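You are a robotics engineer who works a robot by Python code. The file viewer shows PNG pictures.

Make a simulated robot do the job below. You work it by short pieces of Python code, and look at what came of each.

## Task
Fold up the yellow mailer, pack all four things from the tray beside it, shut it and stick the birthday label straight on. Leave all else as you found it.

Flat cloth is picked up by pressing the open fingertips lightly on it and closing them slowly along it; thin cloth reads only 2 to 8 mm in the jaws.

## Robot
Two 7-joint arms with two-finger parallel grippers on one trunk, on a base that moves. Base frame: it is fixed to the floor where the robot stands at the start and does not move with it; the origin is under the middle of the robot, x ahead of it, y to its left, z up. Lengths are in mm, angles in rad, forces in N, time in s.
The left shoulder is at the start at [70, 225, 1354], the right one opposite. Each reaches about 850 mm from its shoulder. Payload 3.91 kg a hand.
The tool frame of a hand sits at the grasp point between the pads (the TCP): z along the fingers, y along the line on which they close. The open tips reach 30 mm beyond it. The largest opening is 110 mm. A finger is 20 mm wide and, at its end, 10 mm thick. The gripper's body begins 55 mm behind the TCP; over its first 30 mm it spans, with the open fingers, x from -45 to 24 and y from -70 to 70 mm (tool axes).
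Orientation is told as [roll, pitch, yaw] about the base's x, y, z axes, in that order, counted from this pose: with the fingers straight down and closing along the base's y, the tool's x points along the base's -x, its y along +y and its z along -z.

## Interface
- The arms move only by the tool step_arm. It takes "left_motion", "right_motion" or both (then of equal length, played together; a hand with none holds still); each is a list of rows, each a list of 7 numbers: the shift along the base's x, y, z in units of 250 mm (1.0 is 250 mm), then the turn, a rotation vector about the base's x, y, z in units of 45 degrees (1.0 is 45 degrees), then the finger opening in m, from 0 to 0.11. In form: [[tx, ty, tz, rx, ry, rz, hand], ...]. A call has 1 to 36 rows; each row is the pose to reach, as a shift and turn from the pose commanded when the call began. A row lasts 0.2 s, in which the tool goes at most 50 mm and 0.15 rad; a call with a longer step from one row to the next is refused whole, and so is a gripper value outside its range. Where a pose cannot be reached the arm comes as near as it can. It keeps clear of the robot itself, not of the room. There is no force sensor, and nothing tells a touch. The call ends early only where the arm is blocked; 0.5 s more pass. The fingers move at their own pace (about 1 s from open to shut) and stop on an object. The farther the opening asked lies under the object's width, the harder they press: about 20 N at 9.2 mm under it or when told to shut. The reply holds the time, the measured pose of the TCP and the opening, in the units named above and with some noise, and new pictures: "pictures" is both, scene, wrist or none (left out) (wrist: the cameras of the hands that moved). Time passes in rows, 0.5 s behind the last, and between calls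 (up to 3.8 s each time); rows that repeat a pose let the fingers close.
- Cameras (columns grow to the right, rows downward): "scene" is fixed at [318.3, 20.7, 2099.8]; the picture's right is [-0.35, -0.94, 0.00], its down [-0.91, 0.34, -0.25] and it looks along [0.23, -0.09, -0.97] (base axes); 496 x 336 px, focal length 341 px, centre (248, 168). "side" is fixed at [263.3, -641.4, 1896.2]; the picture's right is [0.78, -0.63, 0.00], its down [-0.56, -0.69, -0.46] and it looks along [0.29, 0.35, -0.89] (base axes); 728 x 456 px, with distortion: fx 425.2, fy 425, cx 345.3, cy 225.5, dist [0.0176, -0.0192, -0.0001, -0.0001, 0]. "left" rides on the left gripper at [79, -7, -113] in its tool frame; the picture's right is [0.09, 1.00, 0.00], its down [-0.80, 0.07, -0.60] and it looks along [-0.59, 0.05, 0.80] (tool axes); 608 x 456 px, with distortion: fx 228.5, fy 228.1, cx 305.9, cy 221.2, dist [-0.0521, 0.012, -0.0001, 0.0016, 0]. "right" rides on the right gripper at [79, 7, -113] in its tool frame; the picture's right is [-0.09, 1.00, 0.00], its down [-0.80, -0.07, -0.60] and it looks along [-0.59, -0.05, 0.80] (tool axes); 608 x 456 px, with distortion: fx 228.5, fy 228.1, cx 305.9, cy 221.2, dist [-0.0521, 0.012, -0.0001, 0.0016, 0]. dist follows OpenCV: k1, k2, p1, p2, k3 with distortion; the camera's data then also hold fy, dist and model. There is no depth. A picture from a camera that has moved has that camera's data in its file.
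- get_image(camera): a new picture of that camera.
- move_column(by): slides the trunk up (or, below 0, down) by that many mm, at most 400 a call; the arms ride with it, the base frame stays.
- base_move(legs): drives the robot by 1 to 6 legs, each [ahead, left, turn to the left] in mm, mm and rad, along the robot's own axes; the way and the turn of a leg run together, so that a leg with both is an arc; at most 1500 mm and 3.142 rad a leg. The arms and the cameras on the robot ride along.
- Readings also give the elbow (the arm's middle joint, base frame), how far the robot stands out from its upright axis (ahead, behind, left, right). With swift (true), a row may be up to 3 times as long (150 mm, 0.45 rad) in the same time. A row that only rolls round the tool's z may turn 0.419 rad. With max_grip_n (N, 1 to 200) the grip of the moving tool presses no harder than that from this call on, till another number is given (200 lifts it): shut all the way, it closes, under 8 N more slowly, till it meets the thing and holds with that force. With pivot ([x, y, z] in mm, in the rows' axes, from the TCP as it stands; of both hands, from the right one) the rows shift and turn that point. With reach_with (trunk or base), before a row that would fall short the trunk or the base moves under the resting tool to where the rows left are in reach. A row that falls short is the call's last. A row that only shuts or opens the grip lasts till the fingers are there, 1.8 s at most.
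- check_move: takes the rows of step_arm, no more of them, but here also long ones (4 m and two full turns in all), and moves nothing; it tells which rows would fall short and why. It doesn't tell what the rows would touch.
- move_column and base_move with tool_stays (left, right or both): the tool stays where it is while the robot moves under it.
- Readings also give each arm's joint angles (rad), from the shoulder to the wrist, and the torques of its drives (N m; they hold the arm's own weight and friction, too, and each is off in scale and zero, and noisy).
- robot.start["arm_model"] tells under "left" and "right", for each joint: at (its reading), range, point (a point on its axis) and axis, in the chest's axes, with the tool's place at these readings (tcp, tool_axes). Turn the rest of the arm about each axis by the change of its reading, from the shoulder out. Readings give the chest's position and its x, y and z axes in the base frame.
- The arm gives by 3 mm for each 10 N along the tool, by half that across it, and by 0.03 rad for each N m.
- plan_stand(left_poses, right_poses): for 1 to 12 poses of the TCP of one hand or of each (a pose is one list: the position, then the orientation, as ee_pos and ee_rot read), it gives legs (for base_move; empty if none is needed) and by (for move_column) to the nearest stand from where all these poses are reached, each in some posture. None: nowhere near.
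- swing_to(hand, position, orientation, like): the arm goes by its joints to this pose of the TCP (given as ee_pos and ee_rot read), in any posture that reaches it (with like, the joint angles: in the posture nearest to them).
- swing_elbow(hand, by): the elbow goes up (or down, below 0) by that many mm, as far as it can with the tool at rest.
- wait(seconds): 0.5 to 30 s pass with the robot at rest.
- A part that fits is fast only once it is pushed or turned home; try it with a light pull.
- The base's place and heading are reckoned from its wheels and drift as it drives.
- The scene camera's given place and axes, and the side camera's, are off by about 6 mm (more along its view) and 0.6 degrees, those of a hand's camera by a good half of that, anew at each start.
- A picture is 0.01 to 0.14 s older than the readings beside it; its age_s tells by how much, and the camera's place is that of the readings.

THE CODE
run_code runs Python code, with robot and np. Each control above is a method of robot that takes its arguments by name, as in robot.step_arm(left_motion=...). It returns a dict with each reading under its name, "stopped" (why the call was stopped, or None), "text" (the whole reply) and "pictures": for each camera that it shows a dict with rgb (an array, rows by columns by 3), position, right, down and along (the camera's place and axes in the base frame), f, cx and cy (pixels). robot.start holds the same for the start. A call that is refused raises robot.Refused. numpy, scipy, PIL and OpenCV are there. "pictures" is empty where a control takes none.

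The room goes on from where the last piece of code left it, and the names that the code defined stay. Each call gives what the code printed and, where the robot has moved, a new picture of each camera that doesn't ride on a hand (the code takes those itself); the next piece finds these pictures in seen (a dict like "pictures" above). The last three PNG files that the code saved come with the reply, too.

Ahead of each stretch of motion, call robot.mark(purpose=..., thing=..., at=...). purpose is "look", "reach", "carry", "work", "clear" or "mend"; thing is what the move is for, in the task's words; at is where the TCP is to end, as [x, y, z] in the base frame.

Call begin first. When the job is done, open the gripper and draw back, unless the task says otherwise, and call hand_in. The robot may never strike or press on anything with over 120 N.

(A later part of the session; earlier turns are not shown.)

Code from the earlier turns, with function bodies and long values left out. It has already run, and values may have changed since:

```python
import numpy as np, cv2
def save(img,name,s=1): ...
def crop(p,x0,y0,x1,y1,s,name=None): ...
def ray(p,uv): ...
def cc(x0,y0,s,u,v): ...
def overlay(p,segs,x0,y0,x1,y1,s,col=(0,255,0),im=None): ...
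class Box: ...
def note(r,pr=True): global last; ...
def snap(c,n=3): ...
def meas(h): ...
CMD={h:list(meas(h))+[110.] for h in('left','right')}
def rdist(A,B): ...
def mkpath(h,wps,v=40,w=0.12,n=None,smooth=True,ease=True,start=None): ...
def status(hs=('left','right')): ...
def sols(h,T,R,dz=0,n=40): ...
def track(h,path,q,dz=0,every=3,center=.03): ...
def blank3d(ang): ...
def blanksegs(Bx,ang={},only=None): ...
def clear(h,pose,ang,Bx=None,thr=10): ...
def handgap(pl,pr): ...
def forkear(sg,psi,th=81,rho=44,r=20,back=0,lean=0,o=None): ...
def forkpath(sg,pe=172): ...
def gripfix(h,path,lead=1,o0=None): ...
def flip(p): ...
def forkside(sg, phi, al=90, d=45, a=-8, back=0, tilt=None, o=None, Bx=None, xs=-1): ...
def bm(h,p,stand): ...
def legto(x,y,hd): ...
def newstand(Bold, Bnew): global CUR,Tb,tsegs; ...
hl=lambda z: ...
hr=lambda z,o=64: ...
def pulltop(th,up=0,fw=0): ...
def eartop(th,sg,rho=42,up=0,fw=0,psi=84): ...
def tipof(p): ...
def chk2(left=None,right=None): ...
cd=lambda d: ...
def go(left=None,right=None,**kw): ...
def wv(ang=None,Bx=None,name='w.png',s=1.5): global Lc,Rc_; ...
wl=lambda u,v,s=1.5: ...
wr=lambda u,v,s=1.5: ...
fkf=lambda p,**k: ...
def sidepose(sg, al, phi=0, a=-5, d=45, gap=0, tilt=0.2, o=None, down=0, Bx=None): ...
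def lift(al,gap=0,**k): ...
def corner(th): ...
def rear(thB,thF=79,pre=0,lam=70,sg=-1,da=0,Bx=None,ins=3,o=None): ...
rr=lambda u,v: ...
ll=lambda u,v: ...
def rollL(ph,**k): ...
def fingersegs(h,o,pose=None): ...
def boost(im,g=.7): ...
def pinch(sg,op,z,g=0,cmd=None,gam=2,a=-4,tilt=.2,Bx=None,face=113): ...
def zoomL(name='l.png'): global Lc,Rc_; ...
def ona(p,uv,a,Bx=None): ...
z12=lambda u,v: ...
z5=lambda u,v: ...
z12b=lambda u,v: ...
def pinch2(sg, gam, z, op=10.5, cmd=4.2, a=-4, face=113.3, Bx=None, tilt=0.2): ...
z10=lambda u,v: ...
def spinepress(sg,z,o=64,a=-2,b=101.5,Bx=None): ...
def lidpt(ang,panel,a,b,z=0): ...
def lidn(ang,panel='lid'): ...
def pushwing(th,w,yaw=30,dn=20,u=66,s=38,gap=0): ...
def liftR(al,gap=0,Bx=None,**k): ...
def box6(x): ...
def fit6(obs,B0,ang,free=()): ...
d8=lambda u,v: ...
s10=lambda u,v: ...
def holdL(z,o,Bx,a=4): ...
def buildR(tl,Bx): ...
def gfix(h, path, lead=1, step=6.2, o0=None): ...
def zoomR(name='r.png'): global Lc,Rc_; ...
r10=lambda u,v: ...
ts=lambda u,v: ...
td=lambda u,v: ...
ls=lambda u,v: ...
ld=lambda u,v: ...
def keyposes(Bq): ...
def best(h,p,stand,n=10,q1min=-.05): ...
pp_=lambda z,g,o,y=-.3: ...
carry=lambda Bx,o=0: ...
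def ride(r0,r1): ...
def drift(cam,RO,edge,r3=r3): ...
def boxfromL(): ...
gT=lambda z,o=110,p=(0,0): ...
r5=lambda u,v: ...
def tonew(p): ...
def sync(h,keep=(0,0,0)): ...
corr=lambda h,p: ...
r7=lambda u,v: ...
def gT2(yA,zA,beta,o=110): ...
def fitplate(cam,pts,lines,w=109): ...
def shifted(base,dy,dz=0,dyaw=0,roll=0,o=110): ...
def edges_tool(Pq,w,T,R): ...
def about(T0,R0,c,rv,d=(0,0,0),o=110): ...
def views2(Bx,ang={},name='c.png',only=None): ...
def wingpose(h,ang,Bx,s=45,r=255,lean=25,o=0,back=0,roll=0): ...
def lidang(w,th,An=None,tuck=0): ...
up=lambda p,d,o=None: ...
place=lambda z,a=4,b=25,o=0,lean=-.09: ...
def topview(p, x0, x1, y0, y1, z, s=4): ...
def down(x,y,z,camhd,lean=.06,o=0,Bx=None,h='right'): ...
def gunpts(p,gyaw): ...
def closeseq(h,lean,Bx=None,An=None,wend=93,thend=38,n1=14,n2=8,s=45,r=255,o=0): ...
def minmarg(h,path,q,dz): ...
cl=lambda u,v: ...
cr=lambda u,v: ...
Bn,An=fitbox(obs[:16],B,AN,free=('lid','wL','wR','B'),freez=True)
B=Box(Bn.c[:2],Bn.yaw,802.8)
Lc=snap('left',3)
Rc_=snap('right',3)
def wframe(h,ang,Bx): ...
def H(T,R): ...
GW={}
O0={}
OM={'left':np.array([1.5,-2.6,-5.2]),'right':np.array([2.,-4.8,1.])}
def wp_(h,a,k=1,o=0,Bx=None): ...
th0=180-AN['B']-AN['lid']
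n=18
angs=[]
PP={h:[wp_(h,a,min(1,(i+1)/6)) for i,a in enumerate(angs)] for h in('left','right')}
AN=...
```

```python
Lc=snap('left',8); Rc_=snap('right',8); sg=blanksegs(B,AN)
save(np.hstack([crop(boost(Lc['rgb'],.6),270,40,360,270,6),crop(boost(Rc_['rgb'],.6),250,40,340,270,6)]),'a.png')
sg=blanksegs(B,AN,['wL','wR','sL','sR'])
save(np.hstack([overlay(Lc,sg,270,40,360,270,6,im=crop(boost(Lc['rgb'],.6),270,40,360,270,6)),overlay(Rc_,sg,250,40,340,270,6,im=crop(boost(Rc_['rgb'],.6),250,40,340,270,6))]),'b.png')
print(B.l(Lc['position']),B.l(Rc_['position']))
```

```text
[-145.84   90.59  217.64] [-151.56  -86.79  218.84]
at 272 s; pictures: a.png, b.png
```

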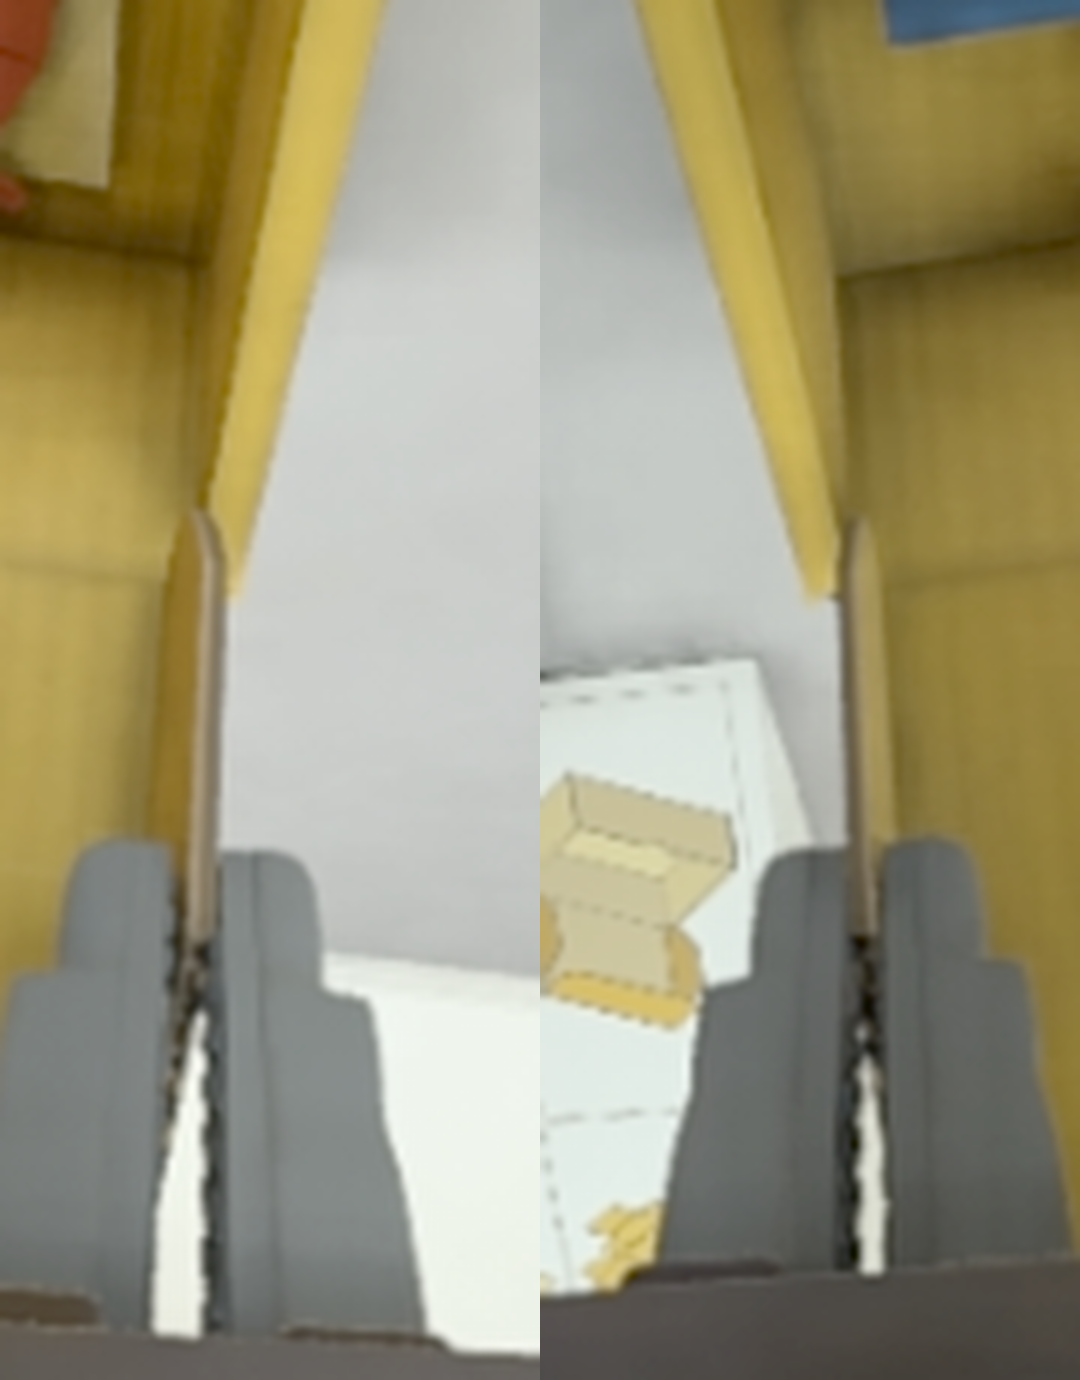

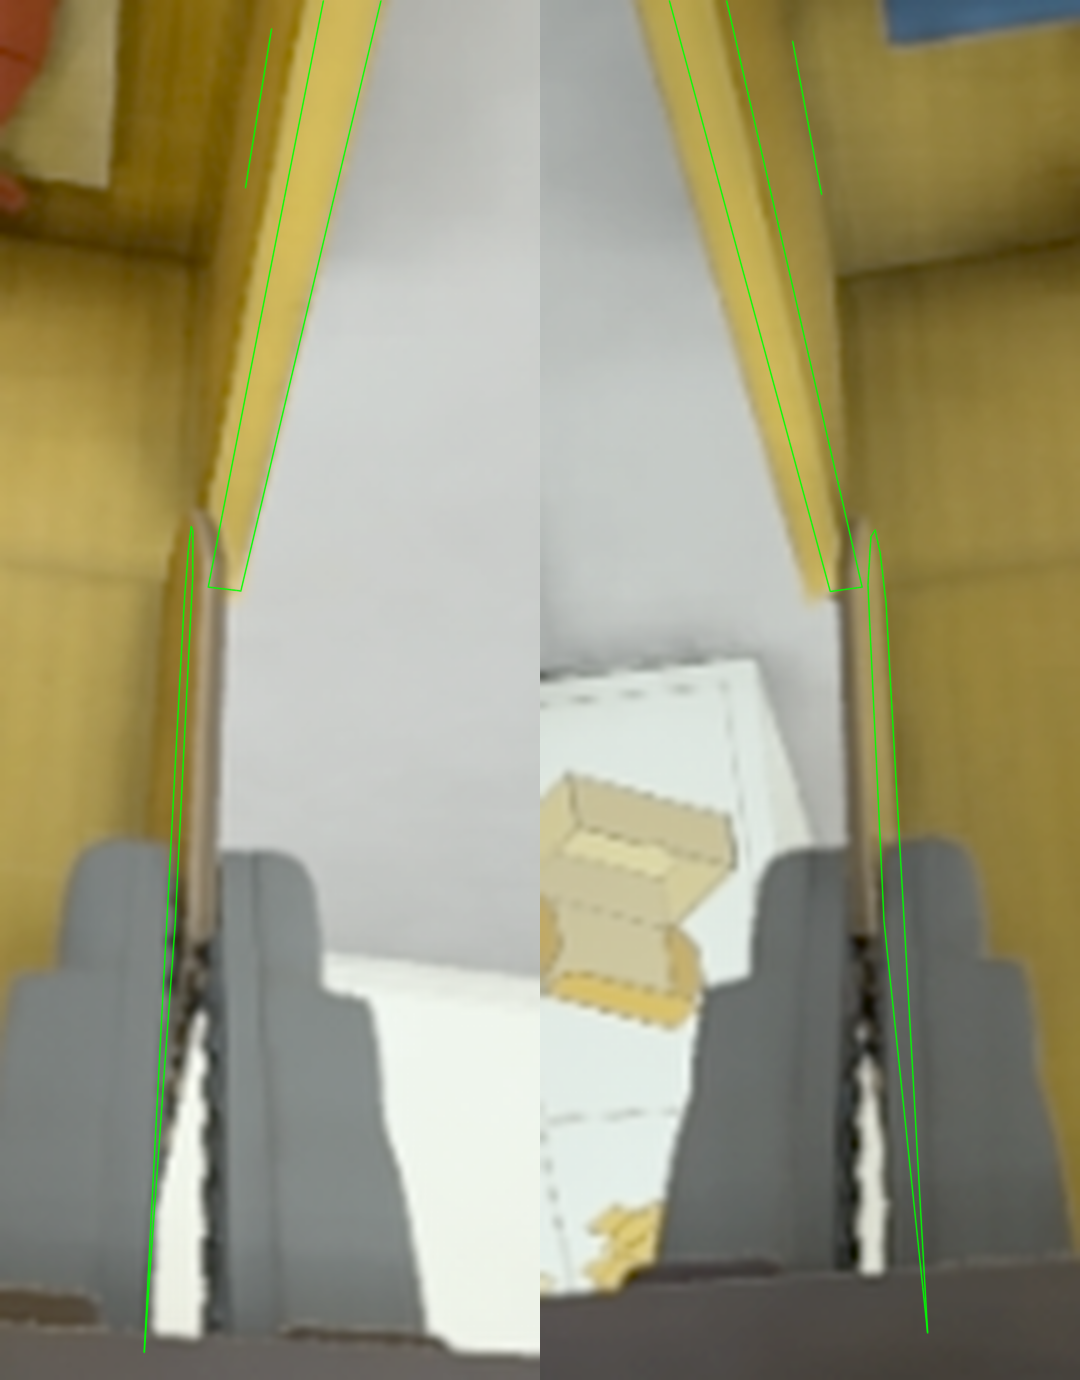

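```python
cl=lambda u,v:cc(270,40,6,u,v); cr=lambda u,v:cc(250,40,6,u-540,v)
def onplane(cam,uv,p,n):
    d=ray(cam,uv); return cam['position']+d*((p-cam['position'])@n)/(d@n)
zt=B.c[2]+74
for nm,cam,f,pts in(('L',Lc,cl,[(298,0),(250,270),(212,495),(388,0),(312,300),(243,590)]),('R',Rc_,cr,[(722,0),(785,280),(835,520),(635,0),(720,300),(806,595)])):
    print(nm,[B.l(onplane(cam,f(*p),np.array([0,0,zt]),np.array([0,0,1.]))).round(1).tolist() for p in pts])
p65=B.w(lidpt(AN,'wL',250,167)); nl=B.R@lidn(AN)
for nm,cam,f,pts in(('L',Lc,cl,[(226,600),(218,830),(198,600),(190,830)]),('R',Rc_,cr,[(840,600),(846,830),(864,600),(872,830)])):
    print(nm,[B.l(onplane(cam,f(*p),p65,nl)).round(1).tolist() for p in pts])
p0=B.w(lidpt(AN,'lid',250,0))
for nm,cam,f,pts in(('L',Lc,cl,[(165,570),(148,830)]),('R',Rc_,cr,[(880,580),(896,830)])):
    print(nm,'crease',[B.l(onplane(cam,f(*p),p0,nl)).round(1).tolist() for p in pts])
```

```text
L [[-36.6, 103.3, 74.0], [-0.2, 103.3, 74.0], [46.1, 103.7, 74.0], [-38.1, 112.5, 74.0], [3.3, 112.2, 74.0], [71.5, 112.2, 74.0]]
R [[-40.6, -106.2, 74.0], [-1.7, -106.6, 74.0], [51.0, -107.7, 74.0], [-42.3, -115.2, 74.0], [-0.1, -115.8, 74.0], [72.0, -116.2, 74.0]]
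L [[-5.0, 102.7, 126.1], [-14.5, 102.6, 159.3], [-5.2, 99.4, 126.7], [-14.6, 99.7, 159.6]]
R [[-4.7, -102.0, 125.0], [-14.4, -102.2, 159.1], [-4.8, -99.1, 125.5], [-14.6, -99.4, 159.5]]
L crease [[78.4, 98.2, 67.2], [61.3, 98.2, 126.9]]
R crease [[77.8, -102.8, 69.1], [61.2, -102.4, 127.2]]
at 272 s; pictures: none, as the robot has not moved
```

```python
A1=dict(AN); n=11; angs=[]
for u in np.arange(1,n+1)/n:
    k=u-.4*np.sin(2*np.pi*u)/(2*np.pi); a=dict(A1); a['wL']=93+4*min(1,u*4); a['wR']=93+.5*min(1,u*4)
    a['B']=89+1*k; a['lid']=180-(74+(35-74)*k)-a['B']; angs.append(a)
PP={h:[wp_(h,a,1) for i,a in enumerate(angs)] for h in('left','right')}
for h in PP:
    for i in(6,8,10): print(h,i,tipof((PP[h][i][0]+OM[h],PP[h][i][1])),{k:v for k,v in clear(h,(PP[h][i][0]+OM[h],PP[h][i][1],3),angs[i],thr=35).items() if not k.endswith(('wL','wR'))})
print([round(handgap(a,b)) for a,b in zip(PP['left'],PP['right'])]); print(chk2(**PP))
for h in PP: track(h,PP[h],last[h+'_joint angles'],every=5)
```

```text
left 6 [-31.6  97.3 120.5] {}
left 8 [-37.1  97.3 106.1] {'fin+:F': 31, 'fin+:eFL': 27, 'fin+:oL': 23, 'fin+:sL': 23, 'fin+:iL': 22, 'fin-:F': 33, 'fin-:eFL': 32, 'fin-:oL': 29, 'fin-:sL': 27, 'fin-:iL': 26}
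left 10 [-39.7  97.3  96.4] {'fin+:F': 19, 'fin+:eFL': 17, 'fin+:oL': 13, 'fin+:sL': 13, 'fin+:iL': 13, 'fin-:F': 21, 'fin-:eFL': 23, 'fin-:oL': 22, 'fin-:sL': 18, 'fin-:iL': 18}
right 6 [ -27.2 -100.8  119.4] {'fin+:lid': 34, 'body:tuck': 34}
right 8 [ -32.6 -100.8  105.5] {'fin+:F': 34, 'fin+:lid': 34, 'fin+:eFR': 30, 'fin+:oR': 26, 'fin+:sR': 25, 'fin+:iR': 24, 'fin-:F': 33, 'fin-:eFR': 27, 'fin-:oR': 22, 'fin-:sR': 23, 'fin-:iR': 23, 'body:tuck': 34}
right 10 [ -35.2 -100.8   96.2] {'fin+:F': 21, 'fin+:lid': 34, 'fin+:eFR': 21, 'fin+:oR': 19, 'fin+:sR': 16, 'fin+:iR': 16, 'fin-:F': 21, 'fin-:eFR': 18, 'fin-:oR': 13, 'fin-:sR': 13, 'fin-:iR': 13, 'body:tuck': 34}
[67, 64, 62, 62, 62, 62, 62, 62, 62, 62, 62]
every row is in reach
left 0 [1.0, 0.73, -1.83, 2.01, -0.31, -1.31, 2.17] err 0.0 marg 0.51 elbow [-169.33  419.08  476.73] w5 [-141.35  156.66  367.24] w6 [-153.24   94.82  326.56]
left 5 [1.27, 0.23, -2.54, 1.84, -0.13, -1.63, 2.77] err 0.0 marg 0.03 elbow [-95.98 287.47 506.31] w5 [-191.47  123.5   292.7 ] w6 [-224.     88.63  234.85]
left 10 [1.02, 0.07, -2.54, 1.52, -0.29, -1.88, 2.96] err 11.4 marg 0.03 elbow [-128.34  239.72  438.2 ] w5 [-220.12   85.06  216.19] w6 [-254.21   63.71  152.92]
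right 0 [1.05, 0.74, -1.93, 1.97, -0.11, -1.17, 1.95] err 0.0 marg 0.54 elbow [-209.38 -402.65  488.41] w5 [-154.83 -155.69  355.33] w6 [-150.14  -91.02  317.59]
right 5 [0.51, 0.57, -1.9, 1.68, 1.31, -0.79, 0.76] err 0.0 marg 0.16 elbow [-284.31 -357.19  379.2 ] w5 [-286.87 -123.44  214.82] w6 [-220.64  -90.33  226.87]
right 10 [-0.06, 0.37, -1.25, 1.33, 1.17, -0.01, 0.64] err 0.0 marg 0.30 elbow [-414.67 -294.15  324.79] w5 [-327.59  -88.64  146.33] w6 [-253.67  -90.34  133.6 ]
at 272 s; pictures: scene, side
```

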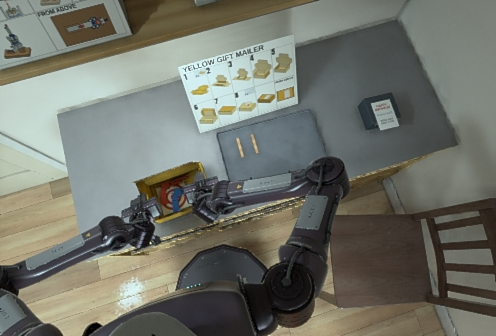

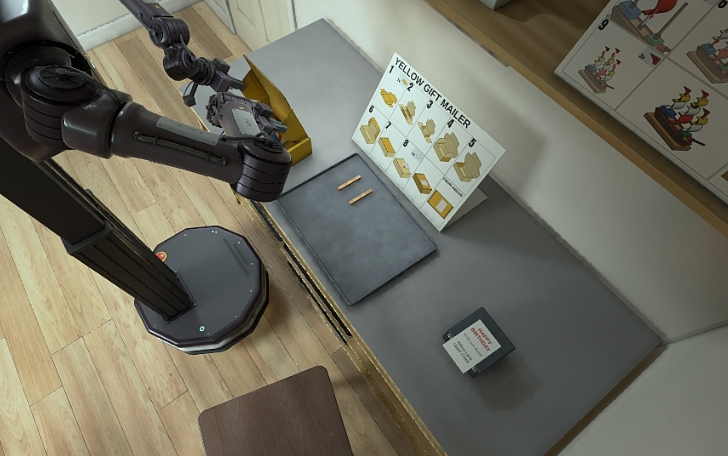

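```python
for h in('left','right'):
    for nm,p in(('now',CMD[h]),('mid',PP[h][4]),('end',PP[h][-1])):
        print(h,nm); sols(h,p[0]+OM[h],p[1],n=50)
```

```text
left now
   [-0.45, -0.36, -0.36, 1.97, 0.7, -0.68, -0.59] marg 0.04 elbow [-484.99  138.3   351.51] w5 [-208.5    66.33  348.71]
   [-0.33, -0.05, -0.54, 1.95, 0.84, -0.81, -0.33] marg 0.35 elbow [-457.35  223.26  321.84] w5 [-213.84   74.47  335.88]
   [1.58, 0.24, -2.37, 1.94, -0.93, -0.97, -2.93] marg 0.07 elbow [-77.51 287.3  597.99] w5 [-123.97   84.78  401.88]
   [-0.16, 0.25, -0.77, 1.94, 0.93, -0.96, -0.03] marg 0.53 elbow [-403.79  305.81  317.15] w5 [-216.52   90.08  322.29]
   [0.15, 0.56, -1.13, 1.95, 0.87, -1.15, 0.46] marg 0.56 elbow [-318.7   384.25  349.73] w5 [-209.89  122.7   312.49]
   [1.12, 0.65, -1.87, 1.97, -0.71, -1.22, 2.57] marg 0.44 elbow [-144.1   399.58  495.24] w5 [-116.61  136.31  387.71]
   [0.31, 0.65, -1.29, 1.96, 0.73, -1.21, 0.74] marg 0.55 elbow [-284.7   406.88  373.45] w5 [-200.75  140.08  315.11]
   [0.51, 0.74, -1.45, 1.99, 0.43, -1.26, 1.17] marg 0.53 elbow [-247.83  425.98  406.53] w5 [-181.44  159.55  327.53]
   [0.62, 0.77, -1.53, 2.0, 0.22, -1.28, 1.42] marg 0.52 elbow [-229.9   431.1   423.86] w5 [-167.84  165.69  338.19]
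   [0.76, 0.77, -1.61, 2.0, -0.08, -1.28, 1.76] marg 0.51 elbow [-207.28  431.26  444.09] w5 [-149.3   166.4   353.98]
left mid
   [-0.66, -0.33, -0.31, 1.87, 0.37, -0.16, -0.29] marg 0.07 elbow [-537.02  149.65  375.58] w5 [-276.     77.36  284.6 ]
   [-0.45, 0.08, -0.64, 1.84, 0.77, -0.31, 0.02] marg 0.48 elbow [-491.1   263.32  333.48] w5 [-280.19   80.26  273.16]
   [1.13, 0.23, -2.2, 1.74, -1.37, -1.55, -2.59] marg 0.10 elbow [-109.83  282.2   473.26] w5 [-171.63   54.28  312.43]
   [-0.25, 0.3, -0.92, 1.81, 1.0, -0.46, 0.22] marg 0.47 elbow [-430.73  321.97  324.96] w5 [-282.33   86.03  262.17]
   [1.29, 0.31, -2.52, 1.88, 0.18, -1.53, 2.42] marg 0.04 elbow [-98.3  311.34 512.85] w5 [-185.45  141.07  300.61]
   [1.25, 0.32, -2.36, 1.86, -0.5, -1.54, 2.95] marg 0.05 elbow [-101.21  311.38  504.96] w5 [-172.73  108.08  317.39]
   [1.28, 0.33, -2.44, 1.88, -0.16, -1.53, 2.68] marg 0.12 elbow [-99.32 313.64 511.57] w5 [-178.22  126.41  310.69]
   [0.06, 0.47, -1.31, 1.77, 1.23, -0.68, 0.42] marg 0.24 elbow [-346.35  361.64  334.56] w5 [-281.56   97.09  248.24]
   [0.35, 0.51, -1.67, 1.74, 1.39, -0.87, 0.57] marg 0.08 elbow [-276.34  369.21  354.75] w5 [-277.04  108.66  237.5 ]
left end
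   [-0.6, -0.34, -0.12, 1.48, 0.08, 0.52, -0.2] marg 0.07 elbow [-524.26  151.26  366.63] w5 [-314.09   93.88  181.78]
   [-0.54, -0.13, -0.38, 1.46, 0.46, 0.47, 0.07] marg 0.27 elbow [-514.33  204.53  346.87] w5 [-315.64   84.07  180.6 ]
   [0.85, 0.09, -2.34, 1.33, -1.13, -1.96, -2.6] marg 0.04 elbow [-158.03  243.87  401.94] w5 [-214.97   58.75  191.88]
   [-0.38, 0.09, -0.73, 1.39, 0.89, 0.31, 0.37] marg 0.49 elbow [-472.1   262.26  326.18] w5 [-321.95   76.5   169.4 ]
   [-0.14, 0.24, -1.15, 1.3, 1.24, 0.03, 0.62] marg 0.23 elbow [-404.95  300.93  316.3 ] w5 [-329.25   81.2   150.1 ]
   [0.03, 0.29, -1.43, 1.24, 1.4, -0.18, 0.73] marg 0.06 elbow [-361.23  310.26  317.01] w5 [-330.82   89.99  137.59]
right now
   [-0.4, -0.28, -0.33, 1.95, 0.57, -0.77, -0.52] marg 0.12 elbow [-489.11 -111.47  339.95] w5 [-206.8   -67.07  338.11]
   [-0.3, 0.03, -0.5, 1.95, 0.64, -0.88, -0.2] marg 0.43 elbow [-471.   -201.64  319.41] w5 [-212.    -81.04  326.45]
   [-0.05, 0.45, -0.82, 1.95, 0.6, -1.03, 0.35] marg 0.56 elbow [-405.92 -322.56  334.93] w5 [-210.38 -115.    316.05]
   [1.39, 0.57, -2.17, 1.95, -0.57, -1.05, 2.61] marg 0.39 elbow [-152.14 -365.39  552.26] w5 [-122.07 -131.08  391.43]
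   [0.18, 0.65, -1.07, 1.96, 0.43, -1.11, 0.78] marg 0.55 elbow [-353.24 -376.15  368.83] w5 [-198.62 -140.75  320.33]
   [1.14, 0.72, -1.93, 1.96, -0.41, -1.12, 2.22] marg 0.55 elbow [-195.55 -398.8   505.61] w5 [-132.08 -151.15  377.89]
   [0.39, 0.75, -1.26, 1.97, 0.25, -1.14, 1.12] marg 0.54 elbow [-315.64 -399.98  398.75] w5 [-184.52 -155.51  330.06]
   [0.97, 0.77, -1.77, 1.97, -0.27, -1.14, 1.97] marg 0.54 elbow [-224.14 -409.74  478.57] w5 [-142.33 -159.71  366.92]
   [0.63, 0.8, -1.47, 1.97, 0.03, -1.16, 1.48] marg 0.54 elbow [-276.82 -412.42  431.93] w5 [-166.52 -163.65  344.65]
right mid
   [-0.63, -0.36, -0.16, 1.89, 0.12, -0.25, -0.37] marg 0.04 elbow [-543.21  -89.19  373.97] w5 [-274.46  -85.67  276.84]
   [-0.56, -0.08, -0.36, 1.88, 0.35, -0.29, -0.16] marg 0.32 elbow [-540.48 -166.19  348.77] w5 [-275.96  -88.8   273.18]
   [-0.43, 0.19, -0.59, 1.86, 0.59, -0.37, 0.07] marg 0.60 elbow [-509.54 -246.32  334.85] w5 [-277.72  -93.66  266.84]
   [1.06, 0.44, -2.5, 1.77, 1.23, -1.22, 1.26] marg 0.07 elbow [-171.74 -333.13  462.54] w5 [-240.84 -160.12  245.83]
   [0.81, 0.57, -2.18, 1.77, 1.24, -1.04, 0.97] marg 0.23 elbow [-226.5  -363.    423.02] w5 [-258.2  -145.53  240.34]
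   [0.12, 0.61, -1.32, 1.81, 1.01, -0.67, 0.53] marg 0.46 elbow [-372.1  -361.8   356.57] w5 [-276.32 -114.9   249.15]
   [0.53, 0.64, -1.83, 1.78, 1.17, -0.88, 0.78] marg 0.30 elbow [-284.28 -374.9   391.89] w5 [-268.4  -132.13  241.94]
right end
   [-0.57, -0.36, 0.05, 1.5, -0.23, 0.43, -0.36] marg 0.04 elbow [-528.41  -94.01  363.39] w5 [-314.22 -106.04  174.57]
   [-0.51, -0.02, -0.36, 1.49, 0.34, 0.41, 0.04] marg 0.38 elbow [-529.58 -183.57  341.27] w5 [-314.1   -93.84  176.38]
   [0.87, 0.04, -2.44, 1.26, -1.41, -1.96, -2.32] marg 0.05 elbow [-179.23 -216.89  406.64] w5 [-213.82  -47.79  178.88]
   [-0.43, 0.12, -0.57, 1.46, 0.59, 0.35, 0.23] marg 0.52 elbow [-510.35 -224.06  332.71] w5 [-316.66  -89.01  171.72]
   [-0.22, 0.31, -0.98, 1.39, 0.98, 0.15, 0.51] marg 0.49 elbow [-455.04 -278.16  325.27] w5 [-322.81  -88.34  157.48]
   [0.01, 0.4, -1.35, 1.33, 1.23, -0.08, 0.69] marg 0.24 elbow [-397.95 -303.03  327.3 ] w5 [-326.23  -96.63  143.12]
at 272 s; pictures: none, as the robot has not moved
```

```python
m0={h:meas(h) for h in PP}
robot.mark(purpose='work',thing='mailer lid, both wings',at=[float(x) for x in PP['right'][-1][0]+OM['right']])
note(robot.swing_elbow(hand='left',by=-135)); note(robot.swing_elbow(hand='right',by=-125))
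status()
for h in PP: print(h,meas(h)[0]-m0[h][0]); track(h,PP[h],last[h+'_joint angles'],every=5)
print(chk2(**PP))
Lc=snap('left',4); Rc_=snap('right',4)
save(np.hstack([crop(boost(Lc['rgb'],.6),270,40,360,270,4),crop(boost(Rc_['rgb'],.6),250,40,340,270,4)]),'a.png')
```

```text
t 274.1 stopped None base [150.5, 199.6, -0.046] chest z 1413.6
t 275.9 stopped None base [150.5, 199.6, -0.048] chest z 1414.1
t 275.9 chest z 1414.1
left tip(B) [  0.7  101.41 164.87] err [ 0.28 -1.81 -4.08] rot err 0.010 open 4.3 q [0.091, 0.532, -1.063, 1.958, 0.866, -1.126, 0.4] tau [8.61, 0.91, 4.15, 5.1, 0.67, 0.09, 0.1] elbow [-331.97  376.2   347.3 ]
right tip(B) [   5.2  -102.68  161.61] err [ 1.51 -6.36  1.63] rot err 0.002 open 2.7 q [0.199, 0.66, -1.094, 1.965, 0.45, -1.117, 0.785] tau [5.89, 2.28, 4.13, 6.87, 0.71, -0.4, 0.21] elbow [-350.39 -381.34  369.6 ]
left [0.6  0.16 0.19]
left 0 [0.12, 0.52, -1.14, 1.94, 1.0, -1.09, 0.37] err 0.0 marg 0.47 elbow [-328.13  376.53  344.97] w5 [-223.75  113.03  308.83] w6 [-153.23   94.77  326.57]
left 5 [-0.13, 0.39, -1.11, 1.73, 1.13, -0.43, 0.36] err 0.0 marg 0.33 elbow [-400.84  344.32  328.1 ] w5 [-298.72   92.71  239.25] w6 [-224.     88.57  234.85]
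left 10 [-0.28, 0.19, -0.92, 1.37, 1.07, 0.18, 0.49] err 0.0 marg 0.40 elbow [-445.13  288.49  321.3 ] w5 [-327.55   79.97  165.33] w6 [-257.38   88.57  140.38]
right [ 1.14 -0.92 -1.55]
right 0 [0.23, 0.66, -1.18, 1.94, 0.57, -1.07, 0.75] err 0.0 marg 0.57 elbow [-346.61 -376.94  372.09] w5 [-212.18 -132.57  309.75] w6 [-150.17  -91.08  317.57]
right 5 [0.04, 0.55, -1.28, 1.73, 1.04, -0.5, 0.5] err 0.0 marg 0.42 elbow [-392.92 -344.91  346.49] w5 [-294.37 -104.15  228.16] w6 [-220.65  -90.32  226.85]
right 10 [-0.18, 0.31, -1.04, 1.37, 1.03, 0.12, 0.54] err 0.0 marg 0.44 elbow [-446.64 -279.28  324.53] w5 [-325.52  -84.26  154.32] w6 [-253.67  -90.32  133.6 ]
every row is in reach
at 276 s; pictures: scene, side, a.png
```

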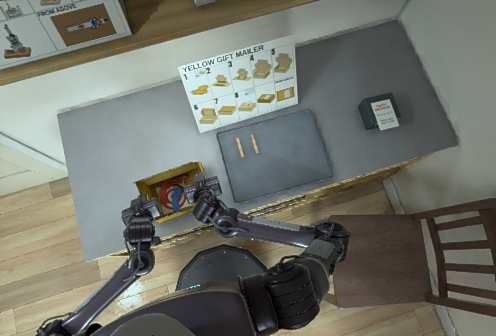

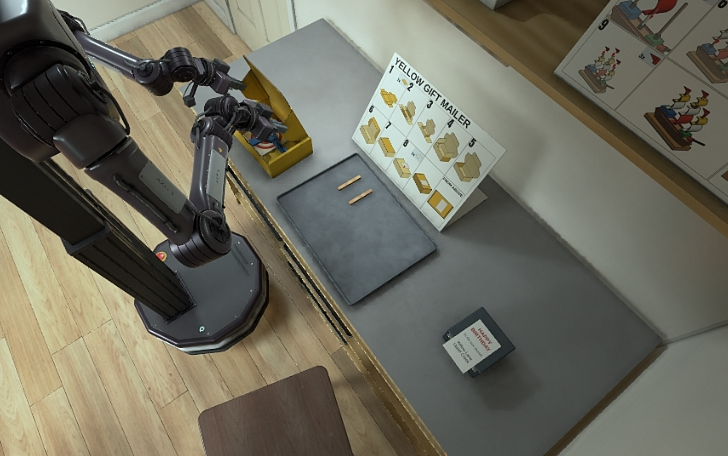

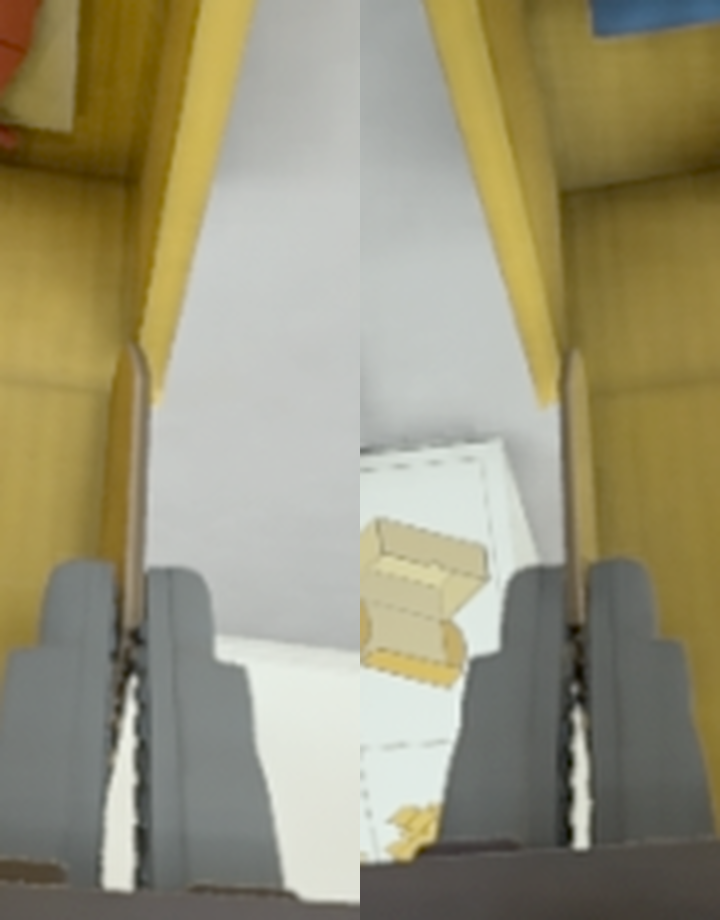

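```python
r_b=last
go(left=PP['left'][:6],right=PP['right'][:6],max_grip_n=6); AN=angs[5]; print(180-AN['B']-AN['lid'])
wv(None)
save(np.hstack([crop(boost(Lc['rgb'],.6),260,110,360,260,6),crop(boost(Rc_['rgb'],.6),250,110,350,260,6)]),'a.png')
```

```text
t 277.4 chest z 1412.2
left tip(B) [-28.51  98.4  130.11] err [ 0.19 -1.53 -4.13] rot err 0.013 open 3.7 q [0.047, 0.466, -1.346, 1.703, 1.262, -0.56, 0.461] tau [5.77, -0.79, 2.83, 5.62, 0.87, 0.39, 0.03] elbow [-352.34  358.18  335.2 ]
right tip(B) [ -23.45 -101.95  128.98] err [ 1.41 -5.98  2.25] rot err 0.003 open 2.7 q [0.237, 0.597, -1.543, 1.724, 1.166, -0.623, 0.604] tau [5.16, 2.17, 2.68, 6.81, 0.94, -0.05, 0.19] elbow [-349.22 -363.84  359.1 ]
52.027782314073505
at 277 s; pictures: scene, side, w.png, a.png
```

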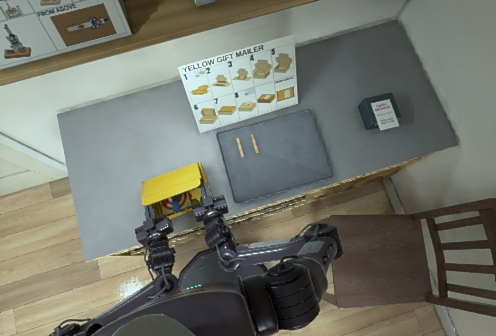

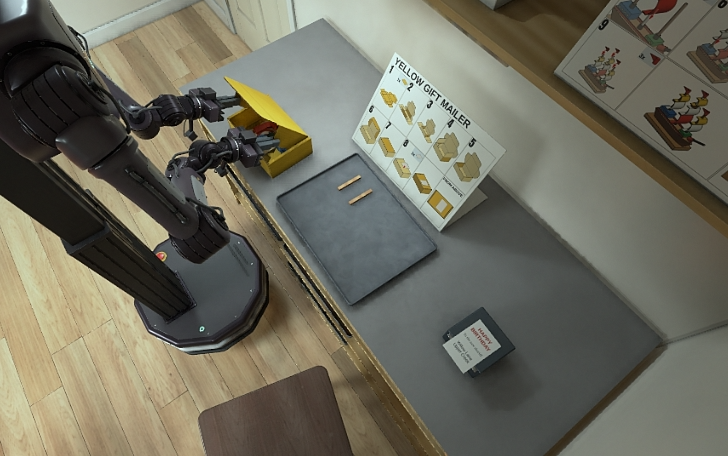

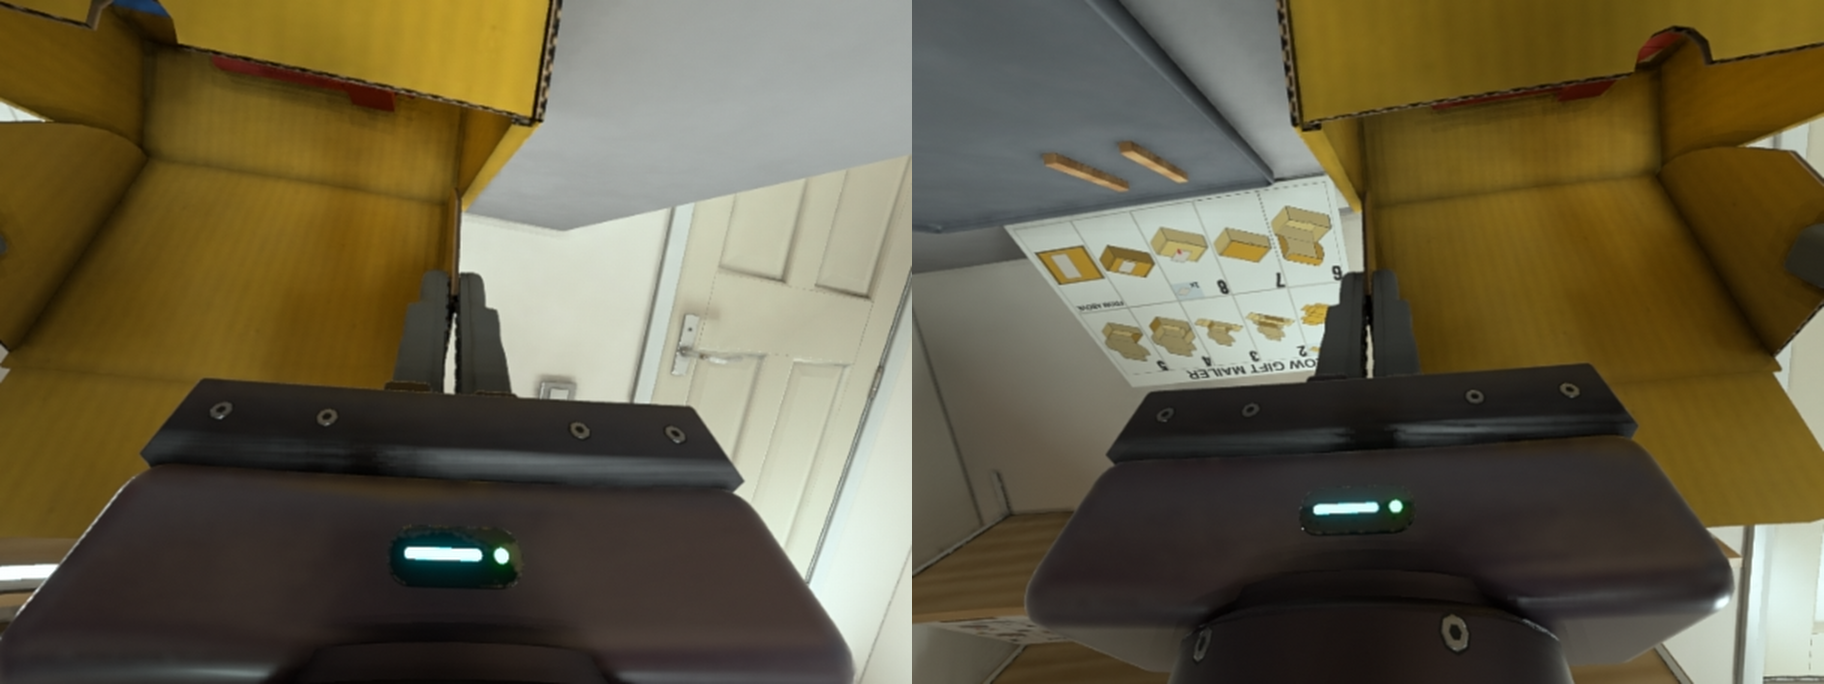

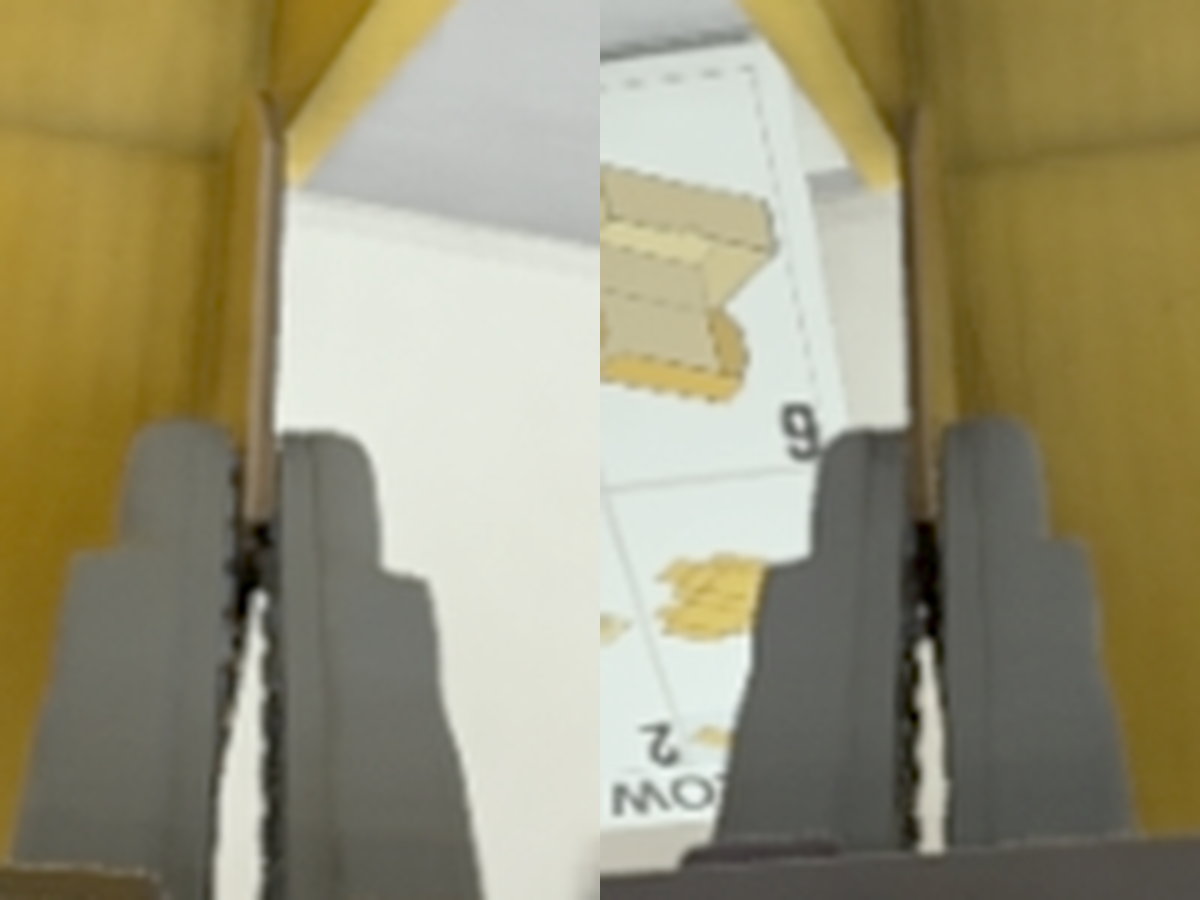

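```python
go(left=PP['left'][6:],right=PP['right'][6:],max_grip_n=6); AN=angs[-1]
wv(AN); S,D=views2(B,AN)
save(np.hstack([crop(boost(Lc['rgb'],.6),260,110,360,260,6),crop(boost(Rc_['rgb'],.6),250,110,350,260,6)]),'a.png')
```

```text
t 278.8 chest z 1413.2
left tip(B) [-40.49  98.16  97.02] err [ 0.65 -1.66 -4.55] rot err 0.010 open 3.7 q [-0.12, 0.264, -1.183, 1.295, 1.257, 0.002, 0.632] tau [2.81, -2.32, 1.47, 4.39, 1.17, 0.21, 0.14] elbow [-402.06  303.28  320.2 ]
right tip(B) [ -36.34 -101.39   96.15] err [ 0.77 -5.49  0.78] rot err 0.007 open 3.2 q [0.077, 0.4, -1.471, 1.295, 1.297, -0.147, 0.731] tau [3.35, 0.01, 1.5, 6.25, 1.31, 0.3, 0.24] elbow [-382.38 -305.21  329.  ]
at 279 s; pictures: scene, side, w.png, c.png, a.png
```

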